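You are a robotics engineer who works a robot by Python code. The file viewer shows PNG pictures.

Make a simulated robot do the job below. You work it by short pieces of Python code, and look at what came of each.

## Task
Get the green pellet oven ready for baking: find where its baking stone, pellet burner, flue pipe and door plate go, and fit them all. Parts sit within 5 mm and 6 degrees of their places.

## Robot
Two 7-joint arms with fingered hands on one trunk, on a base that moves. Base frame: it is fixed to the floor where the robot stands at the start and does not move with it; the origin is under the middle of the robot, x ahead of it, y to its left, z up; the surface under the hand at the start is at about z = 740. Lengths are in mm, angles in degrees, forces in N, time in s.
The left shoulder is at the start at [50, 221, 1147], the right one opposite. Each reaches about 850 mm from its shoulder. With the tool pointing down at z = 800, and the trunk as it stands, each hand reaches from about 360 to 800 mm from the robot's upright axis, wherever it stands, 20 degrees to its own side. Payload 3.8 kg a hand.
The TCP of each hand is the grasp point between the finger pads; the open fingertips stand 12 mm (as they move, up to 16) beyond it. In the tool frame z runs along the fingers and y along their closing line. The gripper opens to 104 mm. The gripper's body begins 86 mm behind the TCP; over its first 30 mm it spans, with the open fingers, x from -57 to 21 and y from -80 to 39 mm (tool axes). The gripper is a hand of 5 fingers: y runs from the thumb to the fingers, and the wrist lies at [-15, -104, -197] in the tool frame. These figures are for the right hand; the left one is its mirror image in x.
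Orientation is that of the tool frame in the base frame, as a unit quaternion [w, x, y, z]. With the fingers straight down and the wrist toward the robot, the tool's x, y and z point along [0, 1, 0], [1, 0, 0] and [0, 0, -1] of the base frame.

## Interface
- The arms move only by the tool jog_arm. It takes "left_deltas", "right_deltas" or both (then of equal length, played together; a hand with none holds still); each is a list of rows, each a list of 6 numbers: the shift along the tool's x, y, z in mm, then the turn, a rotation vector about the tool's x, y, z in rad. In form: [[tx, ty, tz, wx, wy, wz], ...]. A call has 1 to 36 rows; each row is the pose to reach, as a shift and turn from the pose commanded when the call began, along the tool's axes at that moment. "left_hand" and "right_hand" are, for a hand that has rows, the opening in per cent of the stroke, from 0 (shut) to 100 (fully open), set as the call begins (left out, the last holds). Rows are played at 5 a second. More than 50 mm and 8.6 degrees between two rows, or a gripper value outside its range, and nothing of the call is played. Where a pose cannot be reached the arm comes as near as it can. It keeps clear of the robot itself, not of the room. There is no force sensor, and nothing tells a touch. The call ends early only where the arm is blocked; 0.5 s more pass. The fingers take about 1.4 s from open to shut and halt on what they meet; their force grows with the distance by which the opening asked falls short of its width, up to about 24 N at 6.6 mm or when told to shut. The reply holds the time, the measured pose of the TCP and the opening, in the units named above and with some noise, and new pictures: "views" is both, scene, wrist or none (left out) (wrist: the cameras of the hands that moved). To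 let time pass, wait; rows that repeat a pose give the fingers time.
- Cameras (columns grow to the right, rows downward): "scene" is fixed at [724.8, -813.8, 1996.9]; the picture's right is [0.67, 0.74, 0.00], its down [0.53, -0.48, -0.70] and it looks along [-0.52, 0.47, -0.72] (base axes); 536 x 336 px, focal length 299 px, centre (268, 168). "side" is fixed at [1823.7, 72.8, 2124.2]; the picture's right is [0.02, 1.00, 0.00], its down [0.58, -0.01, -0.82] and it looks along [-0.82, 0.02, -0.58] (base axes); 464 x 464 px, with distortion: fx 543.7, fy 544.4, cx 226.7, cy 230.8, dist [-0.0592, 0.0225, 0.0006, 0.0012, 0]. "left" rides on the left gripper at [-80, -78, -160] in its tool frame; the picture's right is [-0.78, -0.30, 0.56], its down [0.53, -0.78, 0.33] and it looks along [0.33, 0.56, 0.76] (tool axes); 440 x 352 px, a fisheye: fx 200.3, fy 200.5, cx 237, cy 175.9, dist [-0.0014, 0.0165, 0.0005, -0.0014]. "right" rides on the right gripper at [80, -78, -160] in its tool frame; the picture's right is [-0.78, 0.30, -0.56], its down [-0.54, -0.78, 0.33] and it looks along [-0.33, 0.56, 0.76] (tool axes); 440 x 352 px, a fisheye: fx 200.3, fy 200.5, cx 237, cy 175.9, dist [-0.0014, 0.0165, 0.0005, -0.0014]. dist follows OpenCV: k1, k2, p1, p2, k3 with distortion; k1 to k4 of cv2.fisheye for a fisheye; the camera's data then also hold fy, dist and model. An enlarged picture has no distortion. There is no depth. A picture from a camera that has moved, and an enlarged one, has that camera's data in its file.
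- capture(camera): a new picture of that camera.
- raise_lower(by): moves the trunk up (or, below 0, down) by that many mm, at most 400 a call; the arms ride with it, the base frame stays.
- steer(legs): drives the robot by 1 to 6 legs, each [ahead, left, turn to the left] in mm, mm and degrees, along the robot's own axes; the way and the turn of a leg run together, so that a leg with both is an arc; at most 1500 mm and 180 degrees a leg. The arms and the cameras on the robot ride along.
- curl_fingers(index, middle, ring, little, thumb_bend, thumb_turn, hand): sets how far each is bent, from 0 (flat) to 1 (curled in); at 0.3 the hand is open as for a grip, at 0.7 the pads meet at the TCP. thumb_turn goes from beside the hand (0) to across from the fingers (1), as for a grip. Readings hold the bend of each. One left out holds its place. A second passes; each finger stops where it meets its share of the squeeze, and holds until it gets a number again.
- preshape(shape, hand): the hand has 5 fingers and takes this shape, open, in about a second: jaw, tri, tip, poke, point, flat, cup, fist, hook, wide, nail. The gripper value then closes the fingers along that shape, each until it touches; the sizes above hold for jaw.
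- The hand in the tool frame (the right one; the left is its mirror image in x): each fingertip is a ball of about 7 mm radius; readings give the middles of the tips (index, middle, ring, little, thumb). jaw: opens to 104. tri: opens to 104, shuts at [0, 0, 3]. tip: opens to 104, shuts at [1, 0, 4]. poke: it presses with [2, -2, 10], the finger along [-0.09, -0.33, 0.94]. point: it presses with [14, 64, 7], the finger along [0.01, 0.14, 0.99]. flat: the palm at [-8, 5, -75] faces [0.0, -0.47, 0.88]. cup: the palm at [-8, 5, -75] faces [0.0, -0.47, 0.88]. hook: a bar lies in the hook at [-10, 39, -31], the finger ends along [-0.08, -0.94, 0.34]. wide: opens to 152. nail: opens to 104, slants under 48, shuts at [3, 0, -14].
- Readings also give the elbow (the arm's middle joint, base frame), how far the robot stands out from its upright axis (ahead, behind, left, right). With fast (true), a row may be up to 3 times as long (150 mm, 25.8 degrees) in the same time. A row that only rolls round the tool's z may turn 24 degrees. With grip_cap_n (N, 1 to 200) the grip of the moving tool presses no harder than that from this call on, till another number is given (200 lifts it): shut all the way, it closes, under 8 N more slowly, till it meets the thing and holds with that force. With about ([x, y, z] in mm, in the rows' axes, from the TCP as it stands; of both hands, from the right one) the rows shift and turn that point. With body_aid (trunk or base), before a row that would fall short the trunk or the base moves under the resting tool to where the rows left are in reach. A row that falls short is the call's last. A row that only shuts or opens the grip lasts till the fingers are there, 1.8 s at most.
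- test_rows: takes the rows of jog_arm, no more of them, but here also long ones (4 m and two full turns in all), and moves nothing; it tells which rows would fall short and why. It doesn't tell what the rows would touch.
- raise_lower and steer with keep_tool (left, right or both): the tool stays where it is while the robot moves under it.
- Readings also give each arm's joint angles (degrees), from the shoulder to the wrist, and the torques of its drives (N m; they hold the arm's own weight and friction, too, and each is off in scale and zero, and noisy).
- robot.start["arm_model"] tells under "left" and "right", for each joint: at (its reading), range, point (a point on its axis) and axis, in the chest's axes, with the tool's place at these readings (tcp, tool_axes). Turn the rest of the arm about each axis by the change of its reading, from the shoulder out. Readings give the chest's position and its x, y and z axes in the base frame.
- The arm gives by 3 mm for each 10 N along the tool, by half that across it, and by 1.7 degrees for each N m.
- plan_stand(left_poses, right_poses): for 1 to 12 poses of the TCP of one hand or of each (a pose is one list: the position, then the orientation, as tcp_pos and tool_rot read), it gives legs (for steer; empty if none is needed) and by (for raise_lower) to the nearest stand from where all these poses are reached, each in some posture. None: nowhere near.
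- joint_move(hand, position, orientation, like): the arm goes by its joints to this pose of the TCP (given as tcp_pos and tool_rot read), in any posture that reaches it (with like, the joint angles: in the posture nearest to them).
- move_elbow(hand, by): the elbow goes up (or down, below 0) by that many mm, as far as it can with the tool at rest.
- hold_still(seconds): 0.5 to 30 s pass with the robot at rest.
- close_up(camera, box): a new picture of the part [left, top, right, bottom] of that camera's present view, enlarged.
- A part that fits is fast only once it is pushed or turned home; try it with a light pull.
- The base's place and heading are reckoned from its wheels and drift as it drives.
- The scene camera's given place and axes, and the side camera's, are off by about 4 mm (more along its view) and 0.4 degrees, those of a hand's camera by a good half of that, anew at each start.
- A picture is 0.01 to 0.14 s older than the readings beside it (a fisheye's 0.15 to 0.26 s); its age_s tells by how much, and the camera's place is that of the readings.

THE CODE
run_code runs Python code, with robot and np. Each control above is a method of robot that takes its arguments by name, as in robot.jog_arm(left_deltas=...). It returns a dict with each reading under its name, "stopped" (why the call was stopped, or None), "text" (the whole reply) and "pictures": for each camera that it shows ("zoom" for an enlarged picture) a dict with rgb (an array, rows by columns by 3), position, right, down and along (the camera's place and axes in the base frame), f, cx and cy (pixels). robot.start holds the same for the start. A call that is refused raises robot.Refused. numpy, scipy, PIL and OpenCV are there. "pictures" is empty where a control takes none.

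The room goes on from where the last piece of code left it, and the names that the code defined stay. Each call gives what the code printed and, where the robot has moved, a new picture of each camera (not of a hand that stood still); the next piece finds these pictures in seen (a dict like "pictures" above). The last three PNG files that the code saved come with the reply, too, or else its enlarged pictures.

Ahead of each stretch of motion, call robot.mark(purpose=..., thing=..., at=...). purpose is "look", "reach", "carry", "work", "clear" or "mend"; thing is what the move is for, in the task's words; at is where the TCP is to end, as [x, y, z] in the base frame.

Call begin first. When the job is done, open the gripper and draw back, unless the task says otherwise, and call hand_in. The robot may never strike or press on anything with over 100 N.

Request:
begin()

```text
The code runs in /workdir/runs/start0.
t: 0.0
left_tcp_pos: [429.1, 413.0, 1175.1]
left_tool_rot: [0.0, 0.707, 0.707, 0.0]
left_opening: 103.5
left_shape: jaw
left_bend: [0.3, 0.3, 0.3, 0.3, 0.3, 0.97]
left_fingertips: [[-6.2, 58.1, 3.1], [11.0, 59.0, 4.6], [28.4, 60.0, -0.2], [43.2, 56.9, -19.3], [-0.2, -59.6, 1.4]]
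left_joint angles: [58.7, 77.9, -4.0, 108.4, 81.7, -102.9, 19.3]
left_joint torques: [8.04, 7.59, 6.27, 0.2, -0.14, 0.83, 0.02]
left_elbow: [119.1, 505.2, 1132.0]
right_tcp_pos: [428.9, 34.1, 1100.1]
right_tool_rot: [0.0, 0.707, 0.707, 0.0]
right_opening: 103.7
right_shape: jaw
right_bend: [0.3, 0.3, 0.3, 0.3, 0.3, 0.97]
right_fingertips: [[6.2, 58.6, 3.1], [-11.0, 58.5, 3.7], [-28.3, 58.8, 0.3], [-43.3, 56.9, -19.1], [-0.1, -58.9, 1.9]]
right_joint angles: [105.3, 19.8, -70.3, 112.6, -113.5, 107.7, -95.7]
right_joint torques: [13.34, 1.81, 9.77, -1.85, -0.59, -0.32, -0.18]
right_elbow: [333.8, -293.6, 1193.7]
trunk travel left (down, up): [-225.0, 231.0]
robot x, y, heading: [-0.4, -0.9, 0.0]
stands out: [507.0, 331.0, 575.0, 354.0]
chest position: [10.4, 0.9, 1152.3]
chest axes: [[0.99, 0.0, -0.1411], [0.0, 1.0, -0.0001], [0.1411, 0.0001, 0.99]]
at 0 s; pictures: scene, right, left, side
```

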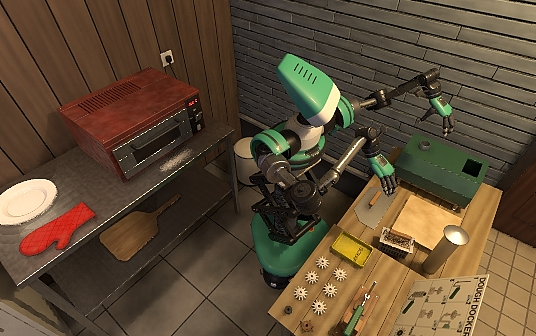

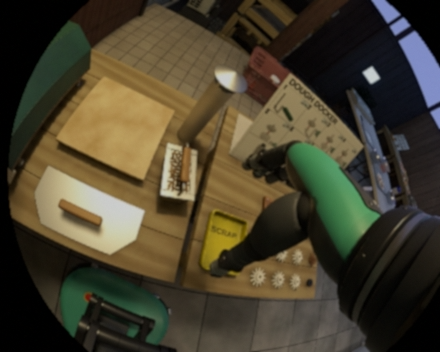

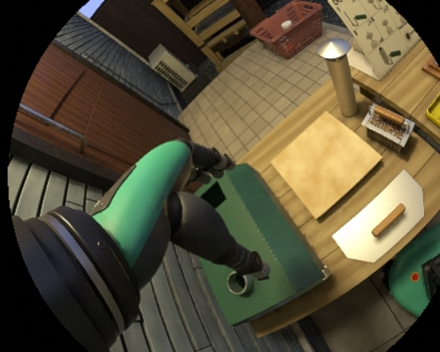

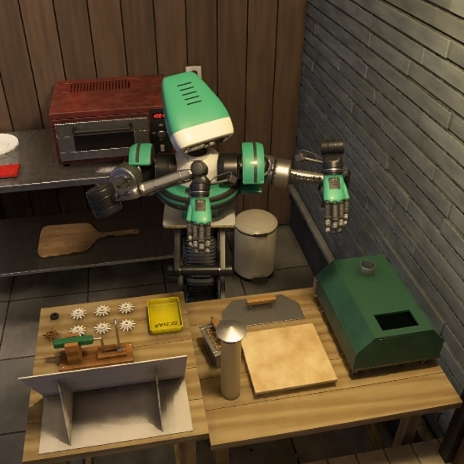

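```python
import numpy as np, cv2, json
from PIL import Image
print(robot.start.keys())
print(json.dumps({k:v for k,v in robot.start.items() if k not in('pictures','text')},default=str)[:5000])
for c,p in robot.start['pictures'].items():
    print(c,{k:v for k,v in p.items() if k!='rgb'})
Z={}
def cu(cam,box,name=None):
    r=robot.close_up(camera=cam,box=list(box))
    p=r['pictures']['zoom']
    if name:
        Z[name]=p
        Image.fromarray(np.asarray(p['rgb']).astype(np.uint8)).save(name+'.png')
    print(name,p['rgb'].shape,{k:v for k,v in p.items() if k!='rgb'})
    return p
cu('side',[300,235,460,395],'a')
cu('side',[190,270,350,430],'b')
cu('scene',[345,125,505,285],'c')
```

```text
dict_keys(['stopped', 'text', 't', 'left_tcp_pos', 'left_tool_rot', 'left_opening', 'left_shape', 'left_bend', 'left_fingertips', 'left_joint angles', 'left_joint torques', 'left_elbow', 'right_tcp_pos', 'right_tool_rot', 'right_opening', 'right_shape', 'right_bend', 'right_fingertips', 'right_joint angles', 'right_joint torques', 'right_elbow', 'trunk travel left (down, up)', 'robot x, y, heading', 'stands out', 'chest position', 'chest axes', 'pictures', 'arm_model'])
{"stopped": null, "t": 0.0, "left_tcp_pos": [429.1, 413.0, 1175.1], "left_tool_rot": [0.0, 0.707, 0.707, 0.0], "left_opening": 103.5, "left_shape": "jaw", "left_bend": [0.3, 0.3, 0.3, 0.3, 0.3, 0.97], "left_fingertips": [[-6.2, 58.1, 3.1], [11.0, 59.0, 4.6], [28.4, 60.0, -0.2], [43.2, 56.9, -19.3], [-0.2, -59.6, 1.4]], "left_joint angles": [58.7, 77.9, -4.0, 108.4, 81.7, -102.9, 19.3], "left_joint torques": [8.04, 7.59, 6.27, 0.2, -0.14, 0.83, 0.02], "left_elbow": [119.1, 505.2, 1132.0], "right_tcp_pos": [428.9, 34.1, 1100.1], "right_tool_rot": [0.0, 0.707, 0.707, 0.0], "right_opening": 103.7, "right_shape": "jaw",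 "right_bend": [0.3, 0.3, 0.3, 0.3, 0.3, 0.97], "right_fingertips": [[6.2, 58.6, 3.1], [-11.0, 58.5, 3.7], [-28.3, 58.8, 0.3], [-43.3, 56.9, -19.1], [-0.1, -58.9, 1.9]], "right_joint angles": [105.3, 19.8, -70.3, 112.6, -113.5, 107.7, -95.7], "right_joint torques": [13.34, 1.81, 9.77, -1.85, -0.59, -0.32, -0.18], "right_elbow": [333.8, -293.6, 1193.7], "trunk travel left (down, up)": [-225.0, 231.0], "robot x, y, heading": [-0.4, -0.9, 0.0], "stands out": [507.0, 331.0, 575.0, 354.0], "chest position": [10.4, 0.9, 1152.3], "chest axes": [[0.99, 0.0, -0.1411], [0.0, 1.0, -0.0001], [0.1411, 0.0001, 0.99]], "arm_model": {"left": {"at": [58.71, 77.93, -4.05, 108.39, 81.75, -102.91, 19.32], "range": [[-66.0, 170.0], [-23.0, 147.0], [-147.0, 147.0], [2.0, 144.0], [-164.0, 164.0], [-115.0, 115.0], [-172.0, 172.0]], "point": [[39.7, 151.9, 0.2], [39.7, 221.0, 0.3], [55.4, 306.6, -9.2], [108.9, 506.1, -7.3], [170.9, 499.5, 82.3], [280.4, 427.6, 262.7], [319.3, 427.6, 223.9]], "axis": [[0.0, -1.0, -0.0001], [0.5191, -0.0001, 0.8547], [-0.1787, -0.9779, 0.1084], [0.7971, -0.2085, -0.5667], [-0.491, 0.3227, -0.8092], [-0.2336, -0.9436, -0.2345], [-0.7084, -0.0001, 0.7058]], "slides": [false, false, false, false, false, false, false], "tcp": [411.6, 412.6, 82.2], "tool_axes": [[0.0001, 1.0, 0.0002], [0.99, -0.0001, 0.141], [0.141, 0.0002, -0.99]]}, "right": {"at": [105.3, 19.77, -70.33, 112.64, -113.49, 107.66, -95.75], "range": [[-66.0, 170.0], [-23.0, 147.0], [-147.0, 147.0], [2.0, 144.0], [-164.0, 164.0], [-115.0, 115.0], [-172.0, 172.0]], "point": [[39.7, -152.2, 0.2], [39.7, -221.2, 0.2], [119.2, -250.9, 22.0], [311.2, -293.8, 84.9], [323.0, -193.5, 125.9], [290.0, 18.0, 188.7], [328.9, 18.0, 149.9]], "axis": [[0.0, -1.0, -0.0001], [0.2642, 0.0001, -0.9645], [0.9076, -0.3383, 0.2485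], [-0.3585, -0.3168, 0.8781], [-0.1478, 0.9481, 0.2817], [-0.7024, 0.0999, -0.7047], [0.7083, 0.0002, -0.7059]], "slides": [false, false, false, false, false, false, false], "tcp": [421.2, 33.0, 8.1], "tool_axes": [[-0.0003, 1.0, -0.0001], [0.99, 0.0003, 0.1408], [0.1408, 0.0, -0.99]]}}}
scene {'position': array([ 724.8, -813.8, 1996.9]), 'right': array([0.6708, 0.7416, 0.    ]), 'down': array([ 0.5324, -0.4815, -0.6962]), 'along': array([-0.5163,  0.467 , -0.7178]), 'f': 298.8, 'cx': 268.0, 'cy': 168.0, 'age_s': 0.039}
right {'position': array([ 352.6,  114.3, 1260.7]), 'right': array([ 0.2959, -0.7755,  0.5577]), 'down': array([-0.7779, -0.5345, -0.3304]), 'along': array([ 0.5543, -0.336 , -0.7614]), 'f': 200.3, 'cx': 237.0, 'cy': 175.9, 'fy': 200.5, 'dist': array([-0.0014,  0.0165,  0.0005, -0.0014]), 'model': 'fisheye', 'age_s': 0.193}
left {'position': array([ 353.2,  332.1, 1334.9]), 'right': array([-0.2961, -0.7757, -0.5572]), 'down': array([-0.7772,  0.5349, -0.3316]), 'along': array([ 0.5554,  0.3349, -0.7612]), 'f': 200.3, 'cx': 237.0, 'cy': 175.9, 'fy': 200.5, 'dist': array([-0.0014,  0.0165,  0.0005, -0.0014]), 'model': 'fisheye', 'age_s': 0.203}
side {'position': array([1823.7,   72.8, 2124.2]), 'right': array([0.02  , 0.9998, 0.    ]), 'down': array([ 0.578 , -0.0115, -0.816 ]), 'along': array([-0.8158,  0.0163, -0.5781]), 'f': 543.7, 'cx': 226.7, 'cy': 230.8, 'fy': 544.4, 'dist': array([-0.0592,  0.0225,  0.0006,  0.0012,  0.    ]), 'model': 'radial', 'age_s': 0.043}
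a (464, 464, 3) {'position': array([1823.7,   72.8, 2124.2]), 'right': array([0.02  , 0.9998, 0.    ]), 'down': array([ 0.578 , -0.0115, -0.816 ]), 'along': array([-0.8158,  0.0163, -0.5781]), 'f': 1548.0, 'cx': -208.9, 'cy': -10.5, 'age_s': 0.043}
b (464, 464, 3) {'position': array([1823.7,   72.8, 2124.2]), 'right': array([0.02  , 0.9998, 0.    ]), 'down': array([ 0.578 , -0.0115, -0.816 ]), 'along': array([-0.8158,  0.0163, -0.5781]), 'f': 1561.0, 'cx': 106.6, 'cy': -112.6, 'age_s': 0.043}
c (336, 536, 3) {'position': array([ 724.8, -813.8, 1996.9]), 'right': array([0.6708, 0.7416, 0.    ]), 'down': array([ 0.5324, -0.4815, -0.6962]), 'along': array([-0.5163,  0.467 , -0.7178]), 'f': 627.6, 'cx': -26.8, 'cy': 90.3, 'age_s': 0.039}
at 0 s; pictures: a.png, b.png, c.png
```

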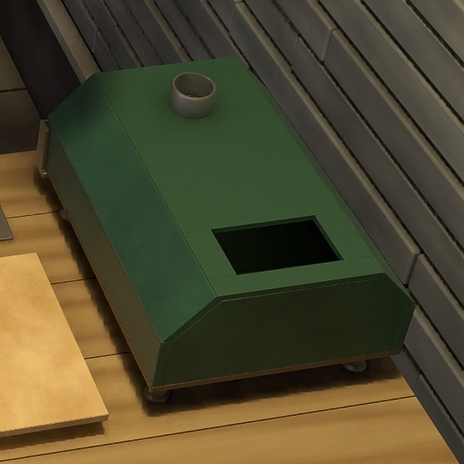

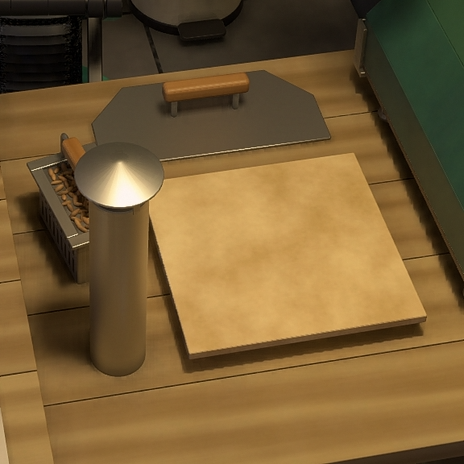

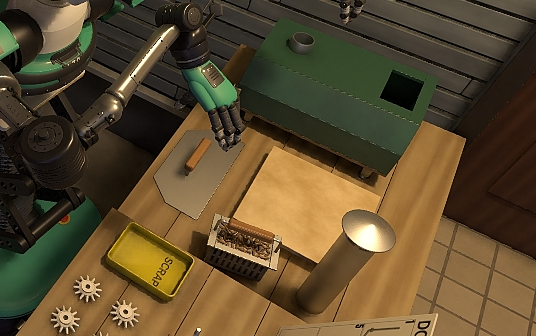

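```python
cu('side',[190,300,270,380],'a1')
cu('scene',[365,210,435,265],'c1')
cu('scene',[345,170,425,235],'c2')
```

```text
a1 (464, 464, 3) {'position': array([1823.7,   72.8, 2124.2]), 'right': array([0.02  , 0.9998, 0.    ]), 'down': array([ 0.578 , -0.0115, -0.816 ]), 'along': array([-0.8158,  0.0163, -0.5781]), 'f': 3135.1, 'cx': 213.1, 'cy': -399.1, 'age_s': 0.043}
c1 (336, 536, 3) {'position': array([ 724.8, -813.8, 1996.9]), 'right': array([0.6708, 0.7416, 0.    ]), 'down': array([ 0.5324, -0.4815, -0.6962]), 'along': array([-0.5163,  0.467 , -0.7178]), 'f': 1825.6, 'cx': -538.4, 'cy': -256.6, 'age_s': 0.039}
c2 (336, 536, 3) {'position': array([ 724.8, -813.8, 1996.9]), 'right': array([0.6708, 0.7416, 0.    ]), 'down': array([ 0.5324, -0.4815, -0.6962]), 'along': array([-0.5163,  0.467 , -0.7178]), 'f': 1544.8, 'cx': -336.8, 'cy': -10.3, 'age_s': 0.039}
at 0 s; pictures: a1.png, c1.png, c2.png
```

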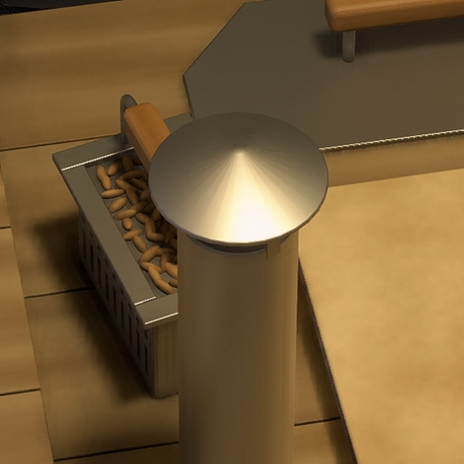

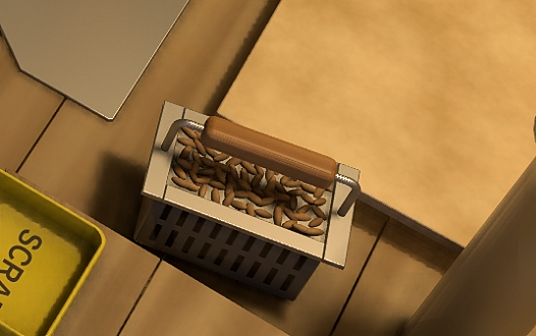

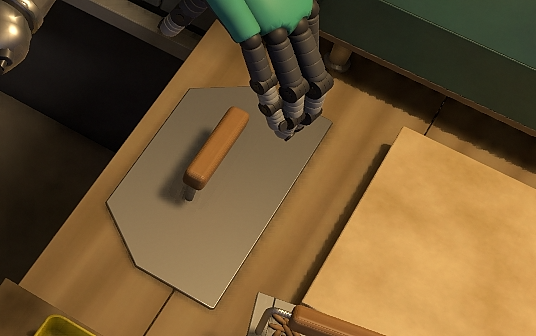

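```python
cu('right',[20,60,190,270],'r1')
cu('right',[135,50,265,210],'r2')
cu('left',[200,180,370,340],'l1')
```

```text
r1 (440, 440, 3) {'position': array([ 352.6,  114.3, 1260.7]), 'right': array([ 0.2959, -0.7755,  0.5577]), 'down': array([-0.7779, -0.5345, -0.3304]), 'along': array([ 0.5543, -0.336 , -0.7614]), 'f': 102.6, 'cx': 219.8, 'cy': 219.8, 'age_s': 0.193}
r2 (440, 440, 3) {'position': array([ 352.6,  114.3, 1260.7]), 'right': array([ 0.2959, -0.7755,  0.5577]), 'down': array([-0.7779, -0.5345, -0.3304]), 'along': array([ 0.5543, -0.336 , -0.7614]), 'f': 442.5, 'cx': 328.4, 'cy': 356.5, 'age_s': 0.193}
l1 (440, 440, 3) {'position': array([ 353.2,  332.1, 1334.9]), 'right': array([-0.2961, -0.7757, -0.5572]), 'down': array([-0.7772,  0.5349, -0.3316]), 'along': array([ 0.5554,  0.3349, -0.7612]), 'f': 336.3, 'cx': 81.4, 'cy': -4.6, 'age_s': 0.203}
at 0 s; pictures: r1.png, r2.png, l1.png
```

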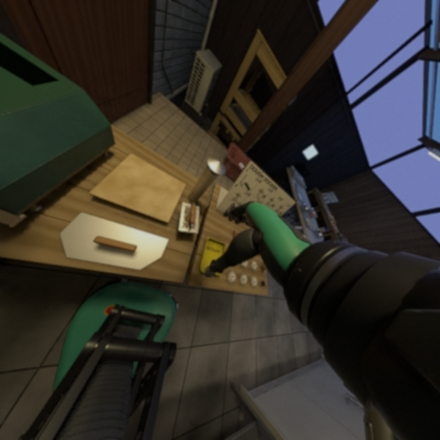

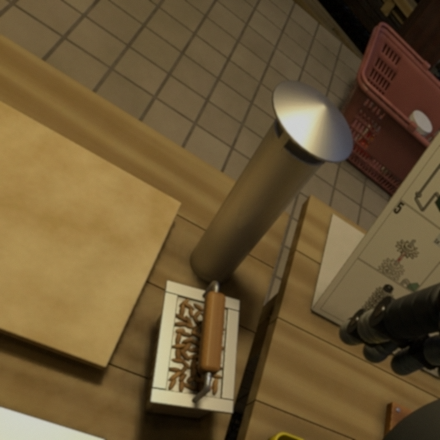

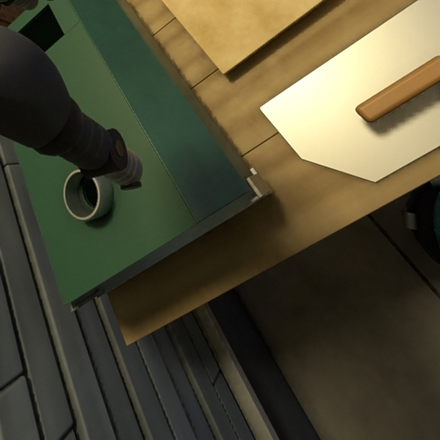

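```python
cu('side',[240,318,340,418],'a2')
cu('side',[295,250,375,330],'a3')
cu('scene',[385,180,475,265],'c3')
```

```text
a2 (464, 464, 3) {'position': array([1823.7,   72.8, 2124.2]), 'right': array([0.02  , 0.9998, 0.    ]), 'down': array([ 0.578 , -0.0115, -0.816 ]), 'along': array([-0.8158,  0.0163, -0.5781]), 'f': 2491.8, 'cx': -60.1, 'cy': -399.6, 'age_s': 0.043}
a3 (464, 464, 3) {'position': array([1823.7,   72.8, 2124.2]), 'right': array([0.02  , 0.9998, 0.    ]), 'down': array([ 0.578 , -0.0115, -0.816 ]), 'along': array([-0.8158,  0.0163, -0.5781]), 'f': 3128.5, 'cx': -393.4, 'cy': -109.7, 'age_s': 0.043}
c3 (336, 536, 3) {'position': array([ 724.8, -813.8, 1996.9]), 'right': array([0.6708, 0.7416, 0.    ]), 'down': array([ 0.5324, -0.4815, -0.6962]), 'along': array([-0.5163,  0.467 , -0.7178]), 'f': 1181.3, 'cx': -372.4, 'cy': -47.4, 'age_s': 0.039}
at 0 s; pictures: a2.png, a3.png, c3.png
```

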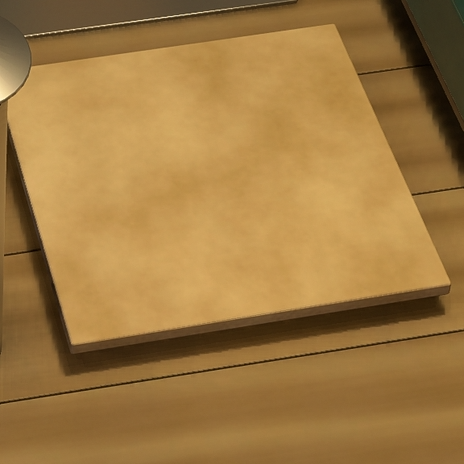

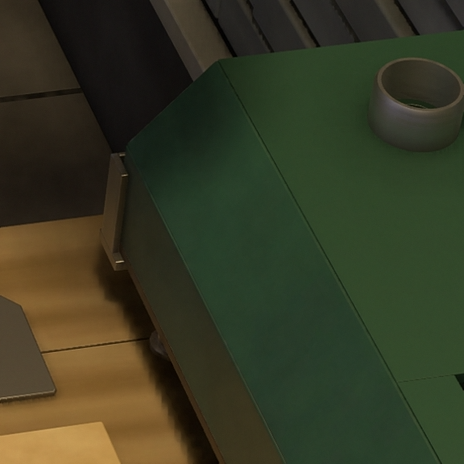

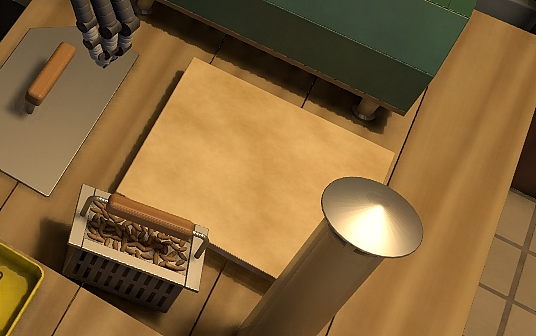

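```python
cu('side',[345,295,445,395],'a4')
cu('scene',[385,125,455,185],'c4')
cu('scene',[425,150,495,220],'c5')
```

```text
a4 (464, 464, 3) {'position': array([1823.7,   72.8, 2124.2]), 'right': array([0.02  , 0.9998, 0.    ]), 'down': array([ 0.578 , -0.0115, -0.816 ]), 'along': array([-0.8158,  0.0163, -0.5781]), 'f': 2467.0, 'cx': -538.4, 'cy': -290.4, 'age_s': 0.043}
c4 (336, 536, 3) {'position': array([ 724.8, -813.8, 1996.9]), 'right': array([0.6708, 0.7416, 0.    ]), 'down': array([ 0.5324, -0.4815, -0.6962]), 'along': array([-0.5163,  0.467 , -0.7178]), 'f': 1673.5, 'cx': -583.2, 'cy': 240.8, 'age_s': 0.039}
c5 (336, 536, 3) {'position': array([ 724.8, -813.8, 1996.9]), 'right': array([0.6708, 0.7416, 0.    ]), 'down': array([ 0.5324, -0.4815, -0.6962]), 'along': array([-0.5163,  0.467 , -0.7178]), 'f': 1434.4, 'cx': -653.6, 'cy': 86.4, 'age_s': 0.039}
at 0 s; pictures: a4.png, c4.png, c5.png
```

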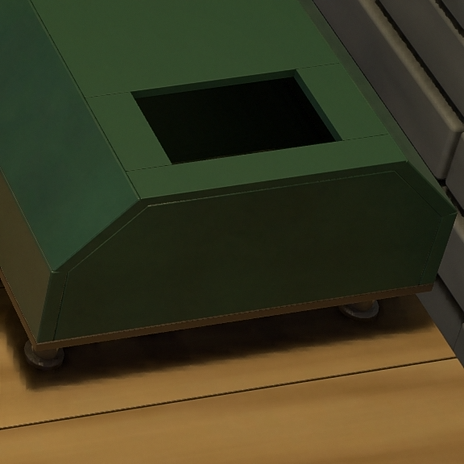

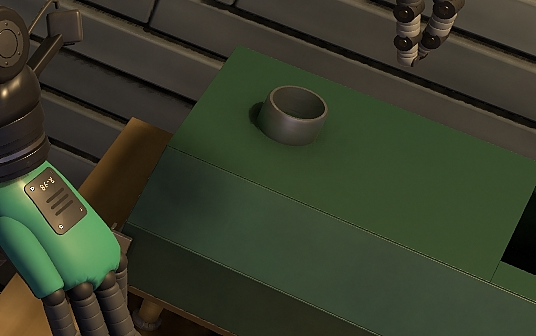

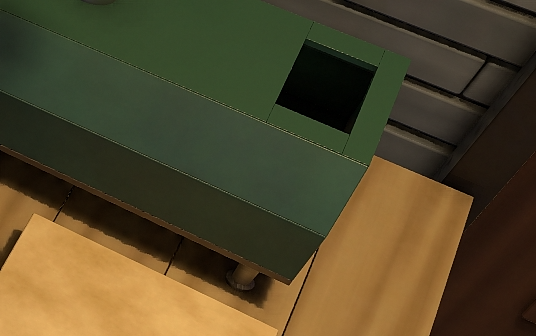

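```python
np.set_printoptions(precision=1,suppress=True,linewidth=150)
def ray(p,uv):
    u,v=uv
    fx=p['f']; fy=p.get('fy',fx)
    x=(u-p['cx'])/fx; y=(v-p['cy'])/fy
    m=p.get('model')
    if m=='fisheye':
        q=cv2.fisheye.undistortPoints(np.array([[[x,y]]],float),np.eye(3),np.array(p['dist'],float)) if np.hypot(x,y)<1.3 else None
        td=np.hypot(x,y); k=p['dist']; th=td
        for i in range(20):
            th=th-(th*(1+k[0]*th**2+k[1]*th**4+k[2]*th**6+k[3]*th**8)-td)/(1+3*k[0]*th**2+5*k[1]*th**4+7*k[2]*th**6+9*k[3]*th**8)
        d=np.array([np.sin(th)*x/max(td,1e-9),np.sin(th)*y/max(td,1e-9),np.cos(th)])
    elif m=='radial':
        q=cv2.undistortPoints(np.array([[[x,y]]],float),np.eye(3),np.array(p['dist'],float))[0,0]
        d=np.array([q[0],q[1],1])
    else: d=np.array([x,y,1.])
    D=d[0]*np.array(p['right'])+d[1]*np.array(p['down'])+d[2]*np.array(p['along'])
    return np.array(p['position'],float),D/np.linalg.norm(D)
def proj(p,X):
    X=np.atleast_2d(X)-np.array(p['position'])
    c=np.stack([X@np.array(p['right']),X@np.array(p['down']),X@np.array(p['along'])],1)
    fx=p['f']; fy=p.get('fy',fx); m=p.get('model')
    if m=='fisheye':
        r=np.hypot(c[:,0],c[:,1]); th=np.arctan2(r,c[:,2]); k=p['dist']
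        td=th*(1+k[0]*th**2+k[1]*th**4+k[2]*th**6+k[3]*th**8)
        x=td*c[:,0]/r; y=td*c[:,1]/r
    else:
        x=c[:,0]/c[:,2]; y=c[:,1]/c[:,2]
        if m=='radial':
            k=p['dist']; r2=x*x+y*y; s=1+k[0]*r2+k[1]*r2**2+k[4]*r2**3
            x,y=x*s+2*k[2]*x*y+k[3]*(r2+2*x*x), y*s+k[2]*(r2+2*y*y)+2*k[3]*x*y
    return np.stack([fx*x+p['cx'],fy*y+p['cy']],1)
def P_(n): return Z[n] if isinstance(n,str) else n
def tri(*obs):
    A=np.zeros((3,3));b=np.zeros(3);R=[]
    for n,uv in obs:
        o,d=ray(P_(n),uv);M=np.eye(3)-np.outer(d,d);A+=M;b+=M@o;R.append((o,M))
    X=np.linalg.solve(A,b)
    return X,np.array([np.linalg.norm(M@(X-o)) for o,M in R])
def onz(n,uv,z):
    o,d=ray(P_(n),uv); return o+d*(z-o[2])/d[2]
T={
'hole FR':[('a4',(132,92)),('c5',(276,102))],
'hole FL':[('a4',(296,70)),('c5',(307,38))],
'hole BR':[('a4',(172,164)),('c5',(350,134))],
'hole BL':[('a4',(341,140)),('c5',(378,67))],
'top BR':[('a4',(140,199)),('c5',(368,167))],
'top BL':[('a4',(408,161)),('c5',(410,60))],
'shoulder BR':[('a4',(52,272)),('c5',(325,237))],
'bottom BR':[('a4',(36,345)),('c5',(290,282))],
'top FR':[('a3',(219,60)),('c4',(167,146))],
'top FL':[('a',(240,57)),('c4',(238,47))],
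'shoulder FR':[('a3',(127,146)),('c4',(126,223))],
'collar':[('a3',(420,84)),('c4',(298,103))],
'stone FL':[('a2',(334,24)),('c3',(194,57))],
'stone BL':[('a2',(451,285)),('c3',(395,153))],
'cap tip':[('a1',(240,150)),('c3',(380,205))],
'door BL':[('b',(331,138)),('c2',(332,121))],
'door TL':[('b',(265,70)),('c2',(189,89))],
'door TR':[('b',(121,88)),('c2',(106,203))],
'door SR':[('b',(92,124)),('c2',(135,265))],
'burner FR':[('a1',(53,153)),('c1',(141,193))],
'burner BR':[('a1',(145,323)),('c1',(344,266))],
'table BL':[('a4',(464,420)),('c5',(473,197))],
}
for k,o in T.items(): print(k,*tri(*o))
```

```text
hole FR [615.3 552.9 944. ] [0.9 0.9]
hole FL [596.4 670.6 944.2] [0.9 0.9]
hole BR [683.6 562.5 944.7] [0.7 0.7]
hole BL [664.2 680.2 945. ] [0.8 0.8]
top BR [712.9 534.3 942.7] [0.2 0.2]
top BL [682.1 719.4 942.6] [0.5 0.5]
shoulder BR [721.1 483.5 884.2] [0.3 0.3]
bottom BR [721.3 482.5 812. ] [0. 0.]
top FR [341.7 473.8 941.5] [1. 1.]
top FL [310.1 661.9 938.5] [1.9 1.9]
shoulder FR [350.9 422.  881.9] [1.2 1.2]
collar [403.9 577.7 972.4] [0.1 0.1]
stone FL [496.2 393.1 791.6] [0.5 0.5]
stone BL [739.1 435.5 792. ] [0.4 0.4]
cap tip [ 752.1  107.2 1042.7] [0.1 0.1]
door BL [436.8 377.4 758.3] [0.1 0.1]
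door TL [310.8 308.  756.5] [1.7 1.7]
door TR [342.8 120.2 758.6] [1.2 1.2]
door SR [405.1  82.4 756.5] [0.9 0.9]
burner FR [546.1   5.8 832.4] [1.9 1.9]
burner BR [674.1  58.8 834.1] [0.7 0.7]
table BL [800.8 740.3 819.2] [6.1 6.1]
at 0 s; pictures: none, as the robot has not moved
```

```python
cu('scene',[410,62,470,140],'h1')
cu('scene',[350,120,410,200],'h2')
cu('side',[290,135,390,235],'h3')
```

```text
h1 (336, 536, 3) {'position': array([ 724.8, -813.8, 1996.9]), 'right': array([0.7, 0.7, 0. ]), 'down': array([ 0.5, -0.5, -0.7]), 'along': array([-0.5,  0.5, -0.7]), 'f': 1287.3, 'cx': -472.9, 'cy': 456.6, 'age_s': 0.039}
h2 (336, 536, 3) {'position': array([ 724.8, -813.8, 1996.9]), 'right': array([0.7, 0.7, 0. ]), 'down': array([ 0.5, -0.5, -0.7]), 'along': array([-0.5,  0.5, -0.7]), 'f': 1255.1, 'cx': -202.4, 'cy': 201.6, 'age_s': 0.039}
h3 (464, 464, 3) {'position': array([1823.7,   72.8, 2124.2]), 'right': array([0., 1., 0.]), 'down': array([ 0.6, -0. , -0.8]), 'along': array([-0.8,  0. , -0.6]), 'f': 2500.2, 'cx': -291.4, 'cy': 443.8, 'age_s': 0.043}
at 0 s; pictures: h1.png, h2.png, h3.png
```

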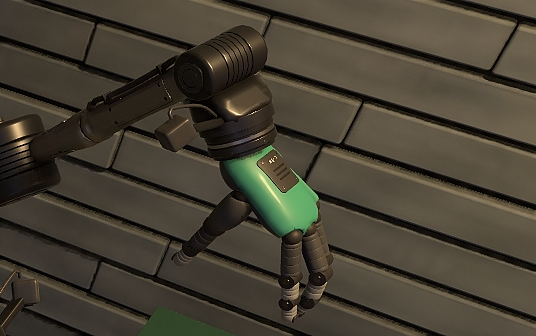

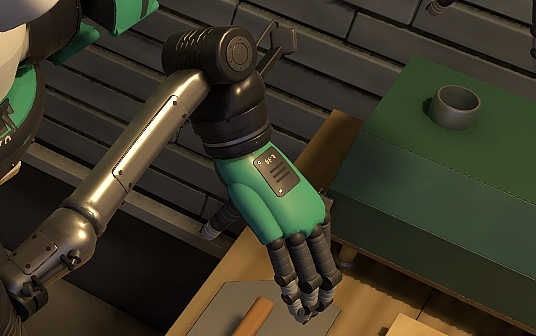

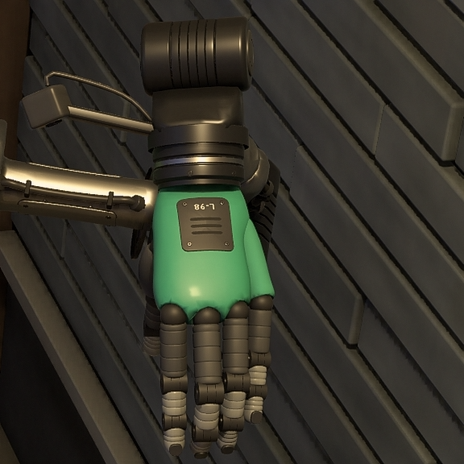

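```python
def ortho(p,z,x0,x1,y0,y1,s,grid=100,name=None):
    # image: up = +x, left=+y
    xs=np.arange(x1,x0,-s); ys=np.arange(y1,y0,-s)
    XX,YY=np.meshgrid(xs,ys,indexing='ij')
    X=np.stack([XX.ravel(),YY.ravel(),np.full(XX.size,z)],1)
    uv=proj(p,X).astype(np.float32).reshape(*XX.shape,2)
    im=cv2.remap(np.asarray(p['rgb']).astype(np.uint8),uv[...,0],uv[...,1],cv2.INTER_CUBIC)
    im=np.ascontiguousarray(im)
    if grid:
        for x in np.arange(np.ceil(x0/grid)*grid,x1,grid):
            r=int((x1-x)/s); cv2.line(im,(0,r),(im.shape[1],r),(0,255,255),1); cv2.putText(im,str(int(x)),(2,r-2),0,0.4,(255,255,255),1)
        for y in np.arange(np.ceil(y0/grid)*grid,y1,grid):
            c=int((y1-y)/s); cv2.line(im,(c,0),(c,im.shape[0]),(0,255,255),1); cv2.putText(im,str(int(y)),(c+2,12),0,0.4,(255,255,255),1)
    if name: Image.fromarray(im).save(name+'.png')
    return im
S0=robot.start['pictures']
ortho(S0['side'],755,150,1100,-600,900,1.5,name='o1')
ortho(S0['scene'],0,-1200,900,-1200,1200,3,grid=200,name='o2')
cu('scene',[200,100,380,320],'h4')
```

```text
h4 (336, 536, 3) {'position': array([ 724.8, -813.8, 1996.9]), 'right': array([0.7, 0.7, 0. ]), 'down': array([ 0.5, -0.5, -0.7]), 'along': array([-0.5,  0.5, -0.7]), 'f': 456.4, 'cx': 234.4, 'cy': 103.9, 'age_s': 0.039}
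at 0 s; pictures: o1.png, o2.png, h4.png
```

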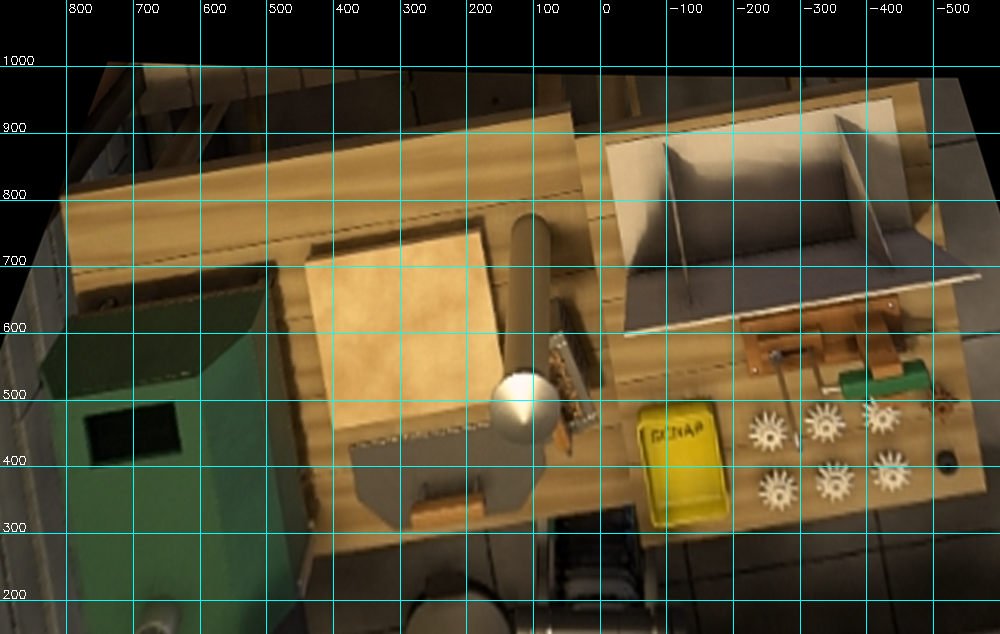

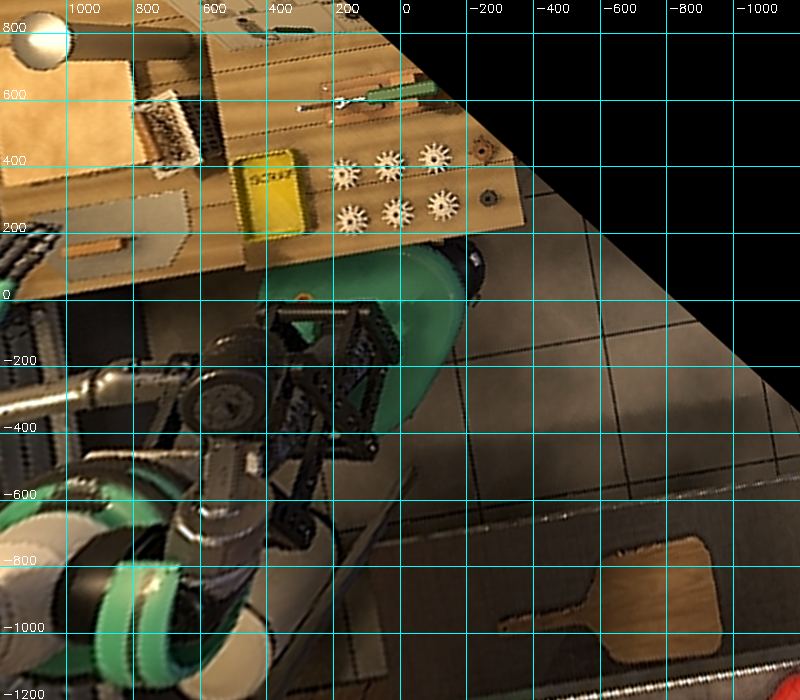

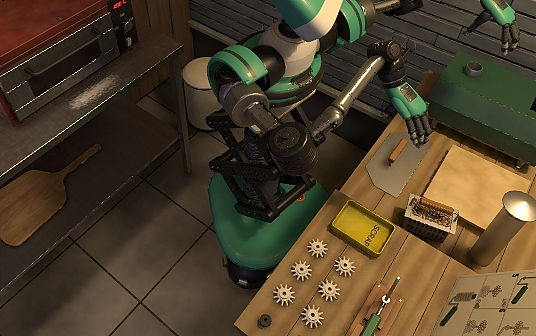

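```python
np.set_printoptions(precision=2,suppress=True,linewidth=150)
def cu(cam,box,name=None):
    r=robot.close_up(camera=cam,box=[float(b) for b in box])
    p=r['pictures']['zoom']
    if name:
        Z[name]=p
        Image.fromarray(np.asarray(p['rgb']).astype(np.uint8)).save(name+'.png')
    return p
cu('side',[200,150,360,310],'w1')
cu('scene',[190,90,390,230],'w2')
cu('side',[170,340,260,430],'w3')
```

```text
at 0 s; pictures: w1.png, w2.png, w3.png
```

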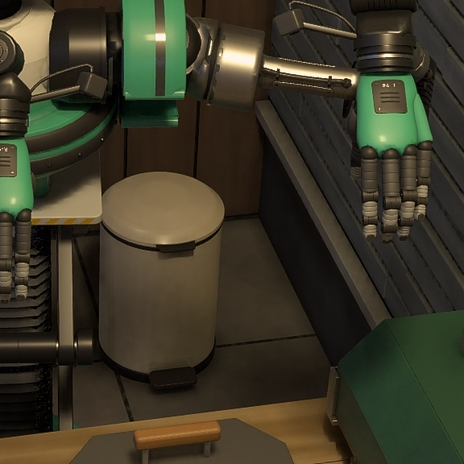

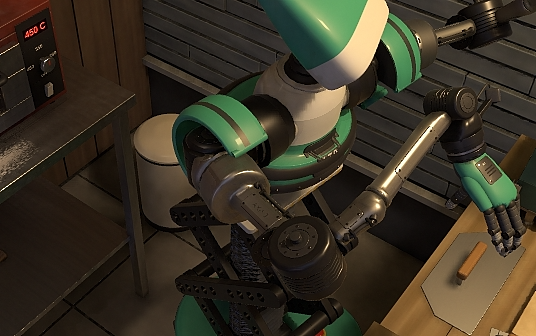

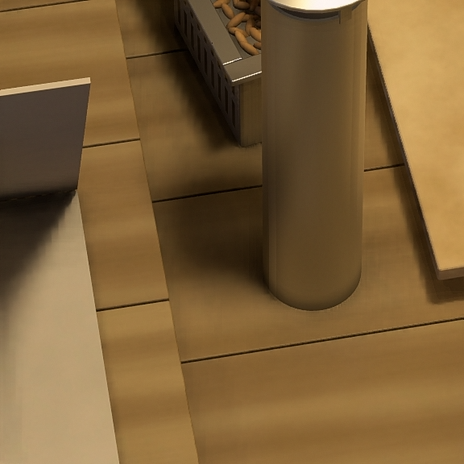

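```python
print('wall floor',onz('w1',(261,216),0),onz('w1',(328,366),0))
print('ledge corner',*tri(('w1',(255,102)),('w2',(143,62))))
print('bin', onz('w1',(157,388),0),onz('w1',(99,350),0),onz('w1',(215,350),0))
print('bench corner',onz('w2',(135,95),900),onz('w2',(143,296),0))
print('table FL', onz('c4',(132,118),755),onz('l1',(127,345),755), *tri(('c4',(132,118)),('l1',(127,345))))
print('table BL',onz('c5',(473,197),755))
print('table front', onz('w1',(0,437),755),onz('w1',(327,398),755))
print('stone',onz('a2',(71,346),792),onz('c3',(117,191),792),onz('a2',(334,24),792),onz('a2',(451,285),792), onz('r2',(181,203),792), onz('r2',(106,367),792))
print(*tri(('a2',(71,346)),('r2',(181,203))))
print(*tri(('c3',(194,57)),('l1',(223,73))))
# stone thickness
o,d=ray(Z['a2'],(72,353)); X=onz('a2',(71,346),792); t=(X[0]-o[0])/d[0]; print('stone bottom',o+t*d)
o,d=ray(Z['a2'],(450,293)); X=onz('a2',(451,285),792); t=(X[0]-o[0])/d[0]; print('stone bottom',o+t*d)
print('flue base',onz('w3',(315,310),755),onz('w3',(268,278),755),onz('w3',(361,278),755))
print('cap',onz('a1',(148,180),1025),onz('a1',(328,180),1025))
print('door', [onz('c2',uv,757) for uv in [(332,121),(215,308),(135,265),(106,203),(189,89),(250,88)]])
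print('door handle',*tri(('b',(166,88)),('c2',(194,176))),*tri(('b',(248,79)),('c2',(241,111))))
print('collar',onz('a3',(377,84),972),onz('a3',(463,84),972),onz('a3',(383,84),972),onz('a3',(457,84),972))
print('burner',[onz('c1',uv,833) for uv in [(141,193),(344,266),(360,169),(164,101)]])
print('bhandle',*tri(('a1',(138,107)),('c1',(210,122))))
```

```text
wall floor [-1240.45   570.98     0.  ] [-687.02  647.44    0.  ]
ledge corner [-1168.67   520.73   343.27] [12.48 12.48]
bin [-624.3   285.56    0.  ] [-749.01  170.2     0.  ] [-744.1   415.93    0.  ]
bench corner [-427.01  -35.21  900.  ] [-495.2   -39.45    0.  ]
table FL [224.31 712.27 755.  ] [209.54 717.78 755.  ] [212.19 728.82 740.55] [6.37 6.37]
table BL [807.88 815.82 755.  ]
table front [336.67   3.92 755.  ] [270.21 432.11 755.  ]
stone [783.89 178.86 792.  ] [540.97 136.68 792.  ] [496.03 393.34 792.  ] [739.56 435.14 792.  ] [761.07 174.95 792.  ] [525.48 132.65 792.  ]
[773.25 178.36 778.14] [1.6 1.6]
[489.16 403.13 777.25] [5.62 5.62]
stone bottom [783.89 179.73 784.88]
stone bottom [739.56 435.44 783.86]
flue base [781.32 107.02 755.  ] [757.7  79.4 755. ] [758.82 135.26 755.  ]
cap [ 753.72   62.87 1025.  ] [ 755.46  149.44 1025.  ]
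door [array([436.54, 378.49, 757.  ]), array([484.39,  97.05, 757.  ]), array([405.87,  81.19, 757.  ]), array([343.18, 120.15, 757.  ]), array([312.19, 305.64, 757.  ]), array([354.48, 354.45, 757.  ])]
door handle [394.54 174.13 805.18] [1.24 1.24] [379.22 277.45 804.82] [0.75 0.75]
collar [403.04 552.64 972.  ] [404.05 603.01 972.  ] [403.11 556.15 972.  ] [403.98 599.5  972.  ]
burner [array([547.39,   3.45, 833.  ]), array([674.46,  58.86, 833.  ]), array([642.71, 137.97, 833.  ]), array([515.06,  82.81, 833.  ])]
bhandle [555.2   56.24 878.98] [0.19 0.19]
at 0 s; pictures: none, as the robot has not moved
```

```python
R0=robot.start
def cub(cam,box,name,scale=2):
    p=cu(cam,box,name)
    im=np.asarray(p['rgb']).astype(np.uint8)
    Image.fromarray(im).resize((im.shape[1]*scale,im.shape[0]*scale),Image.BICUBIC).save(name+'.png')
    return p
cub('right',[150,135,210,205],'r3')
cub('right',[50,75,180,185],'r4')
cub('right',[30,165,150,260],'r5')
```

```text
at 0 s; pictures: r3.png, r4.png, r5.png
```

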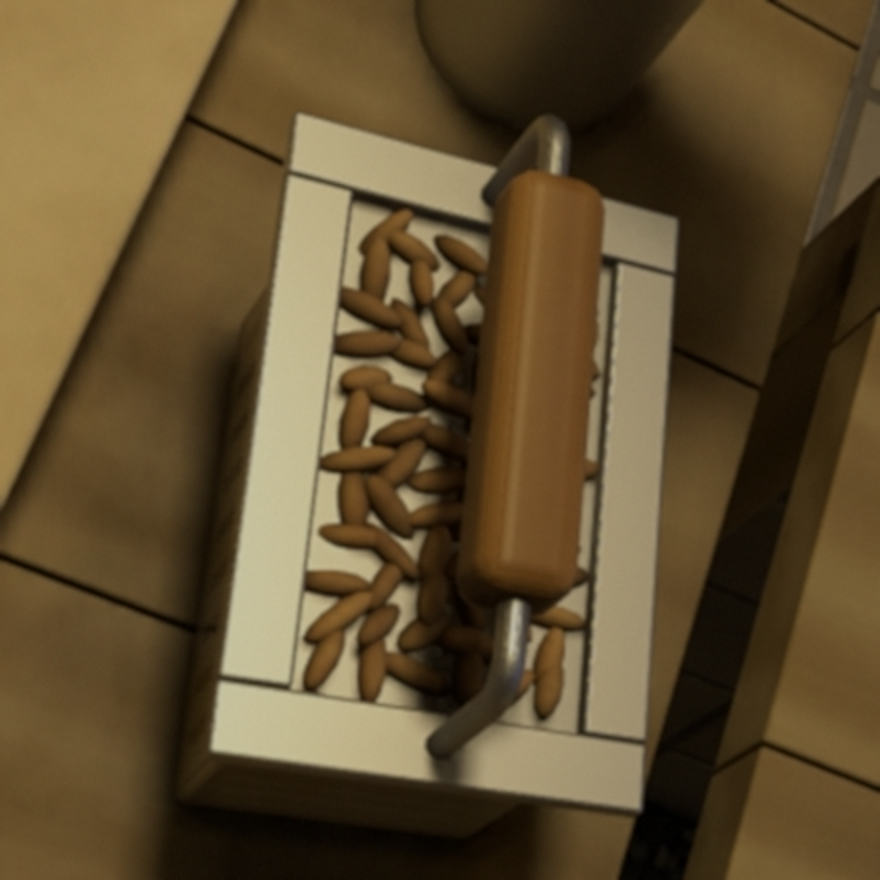

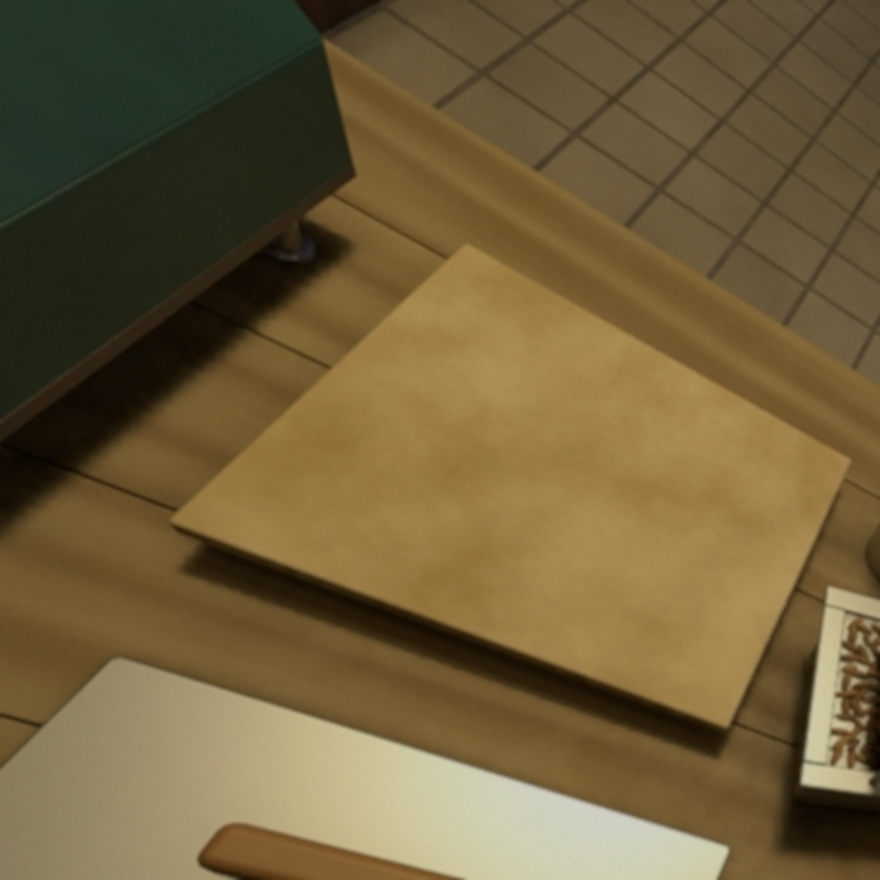

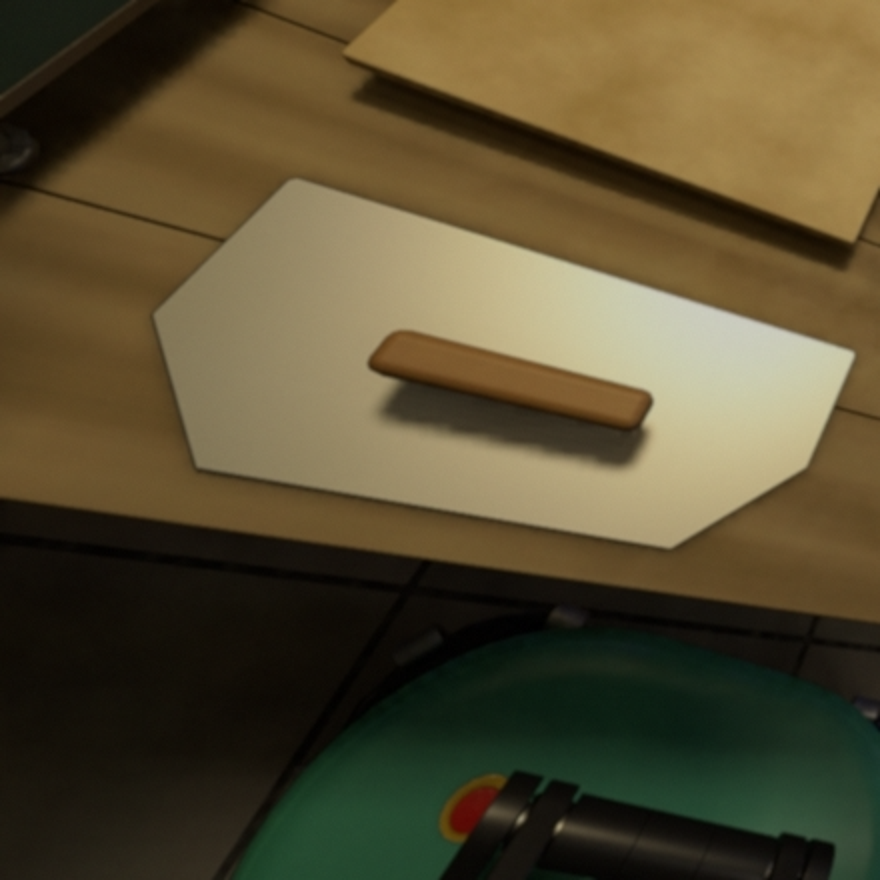

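```python
cub('left',[215,245,335,335],'l2')
cub('left',[265,105,390,225],'l3')
cub('left',[190,150,280,230],'l4')
```

```text
at 0 s; pictures: l2.png, l3.png, l4.png
```

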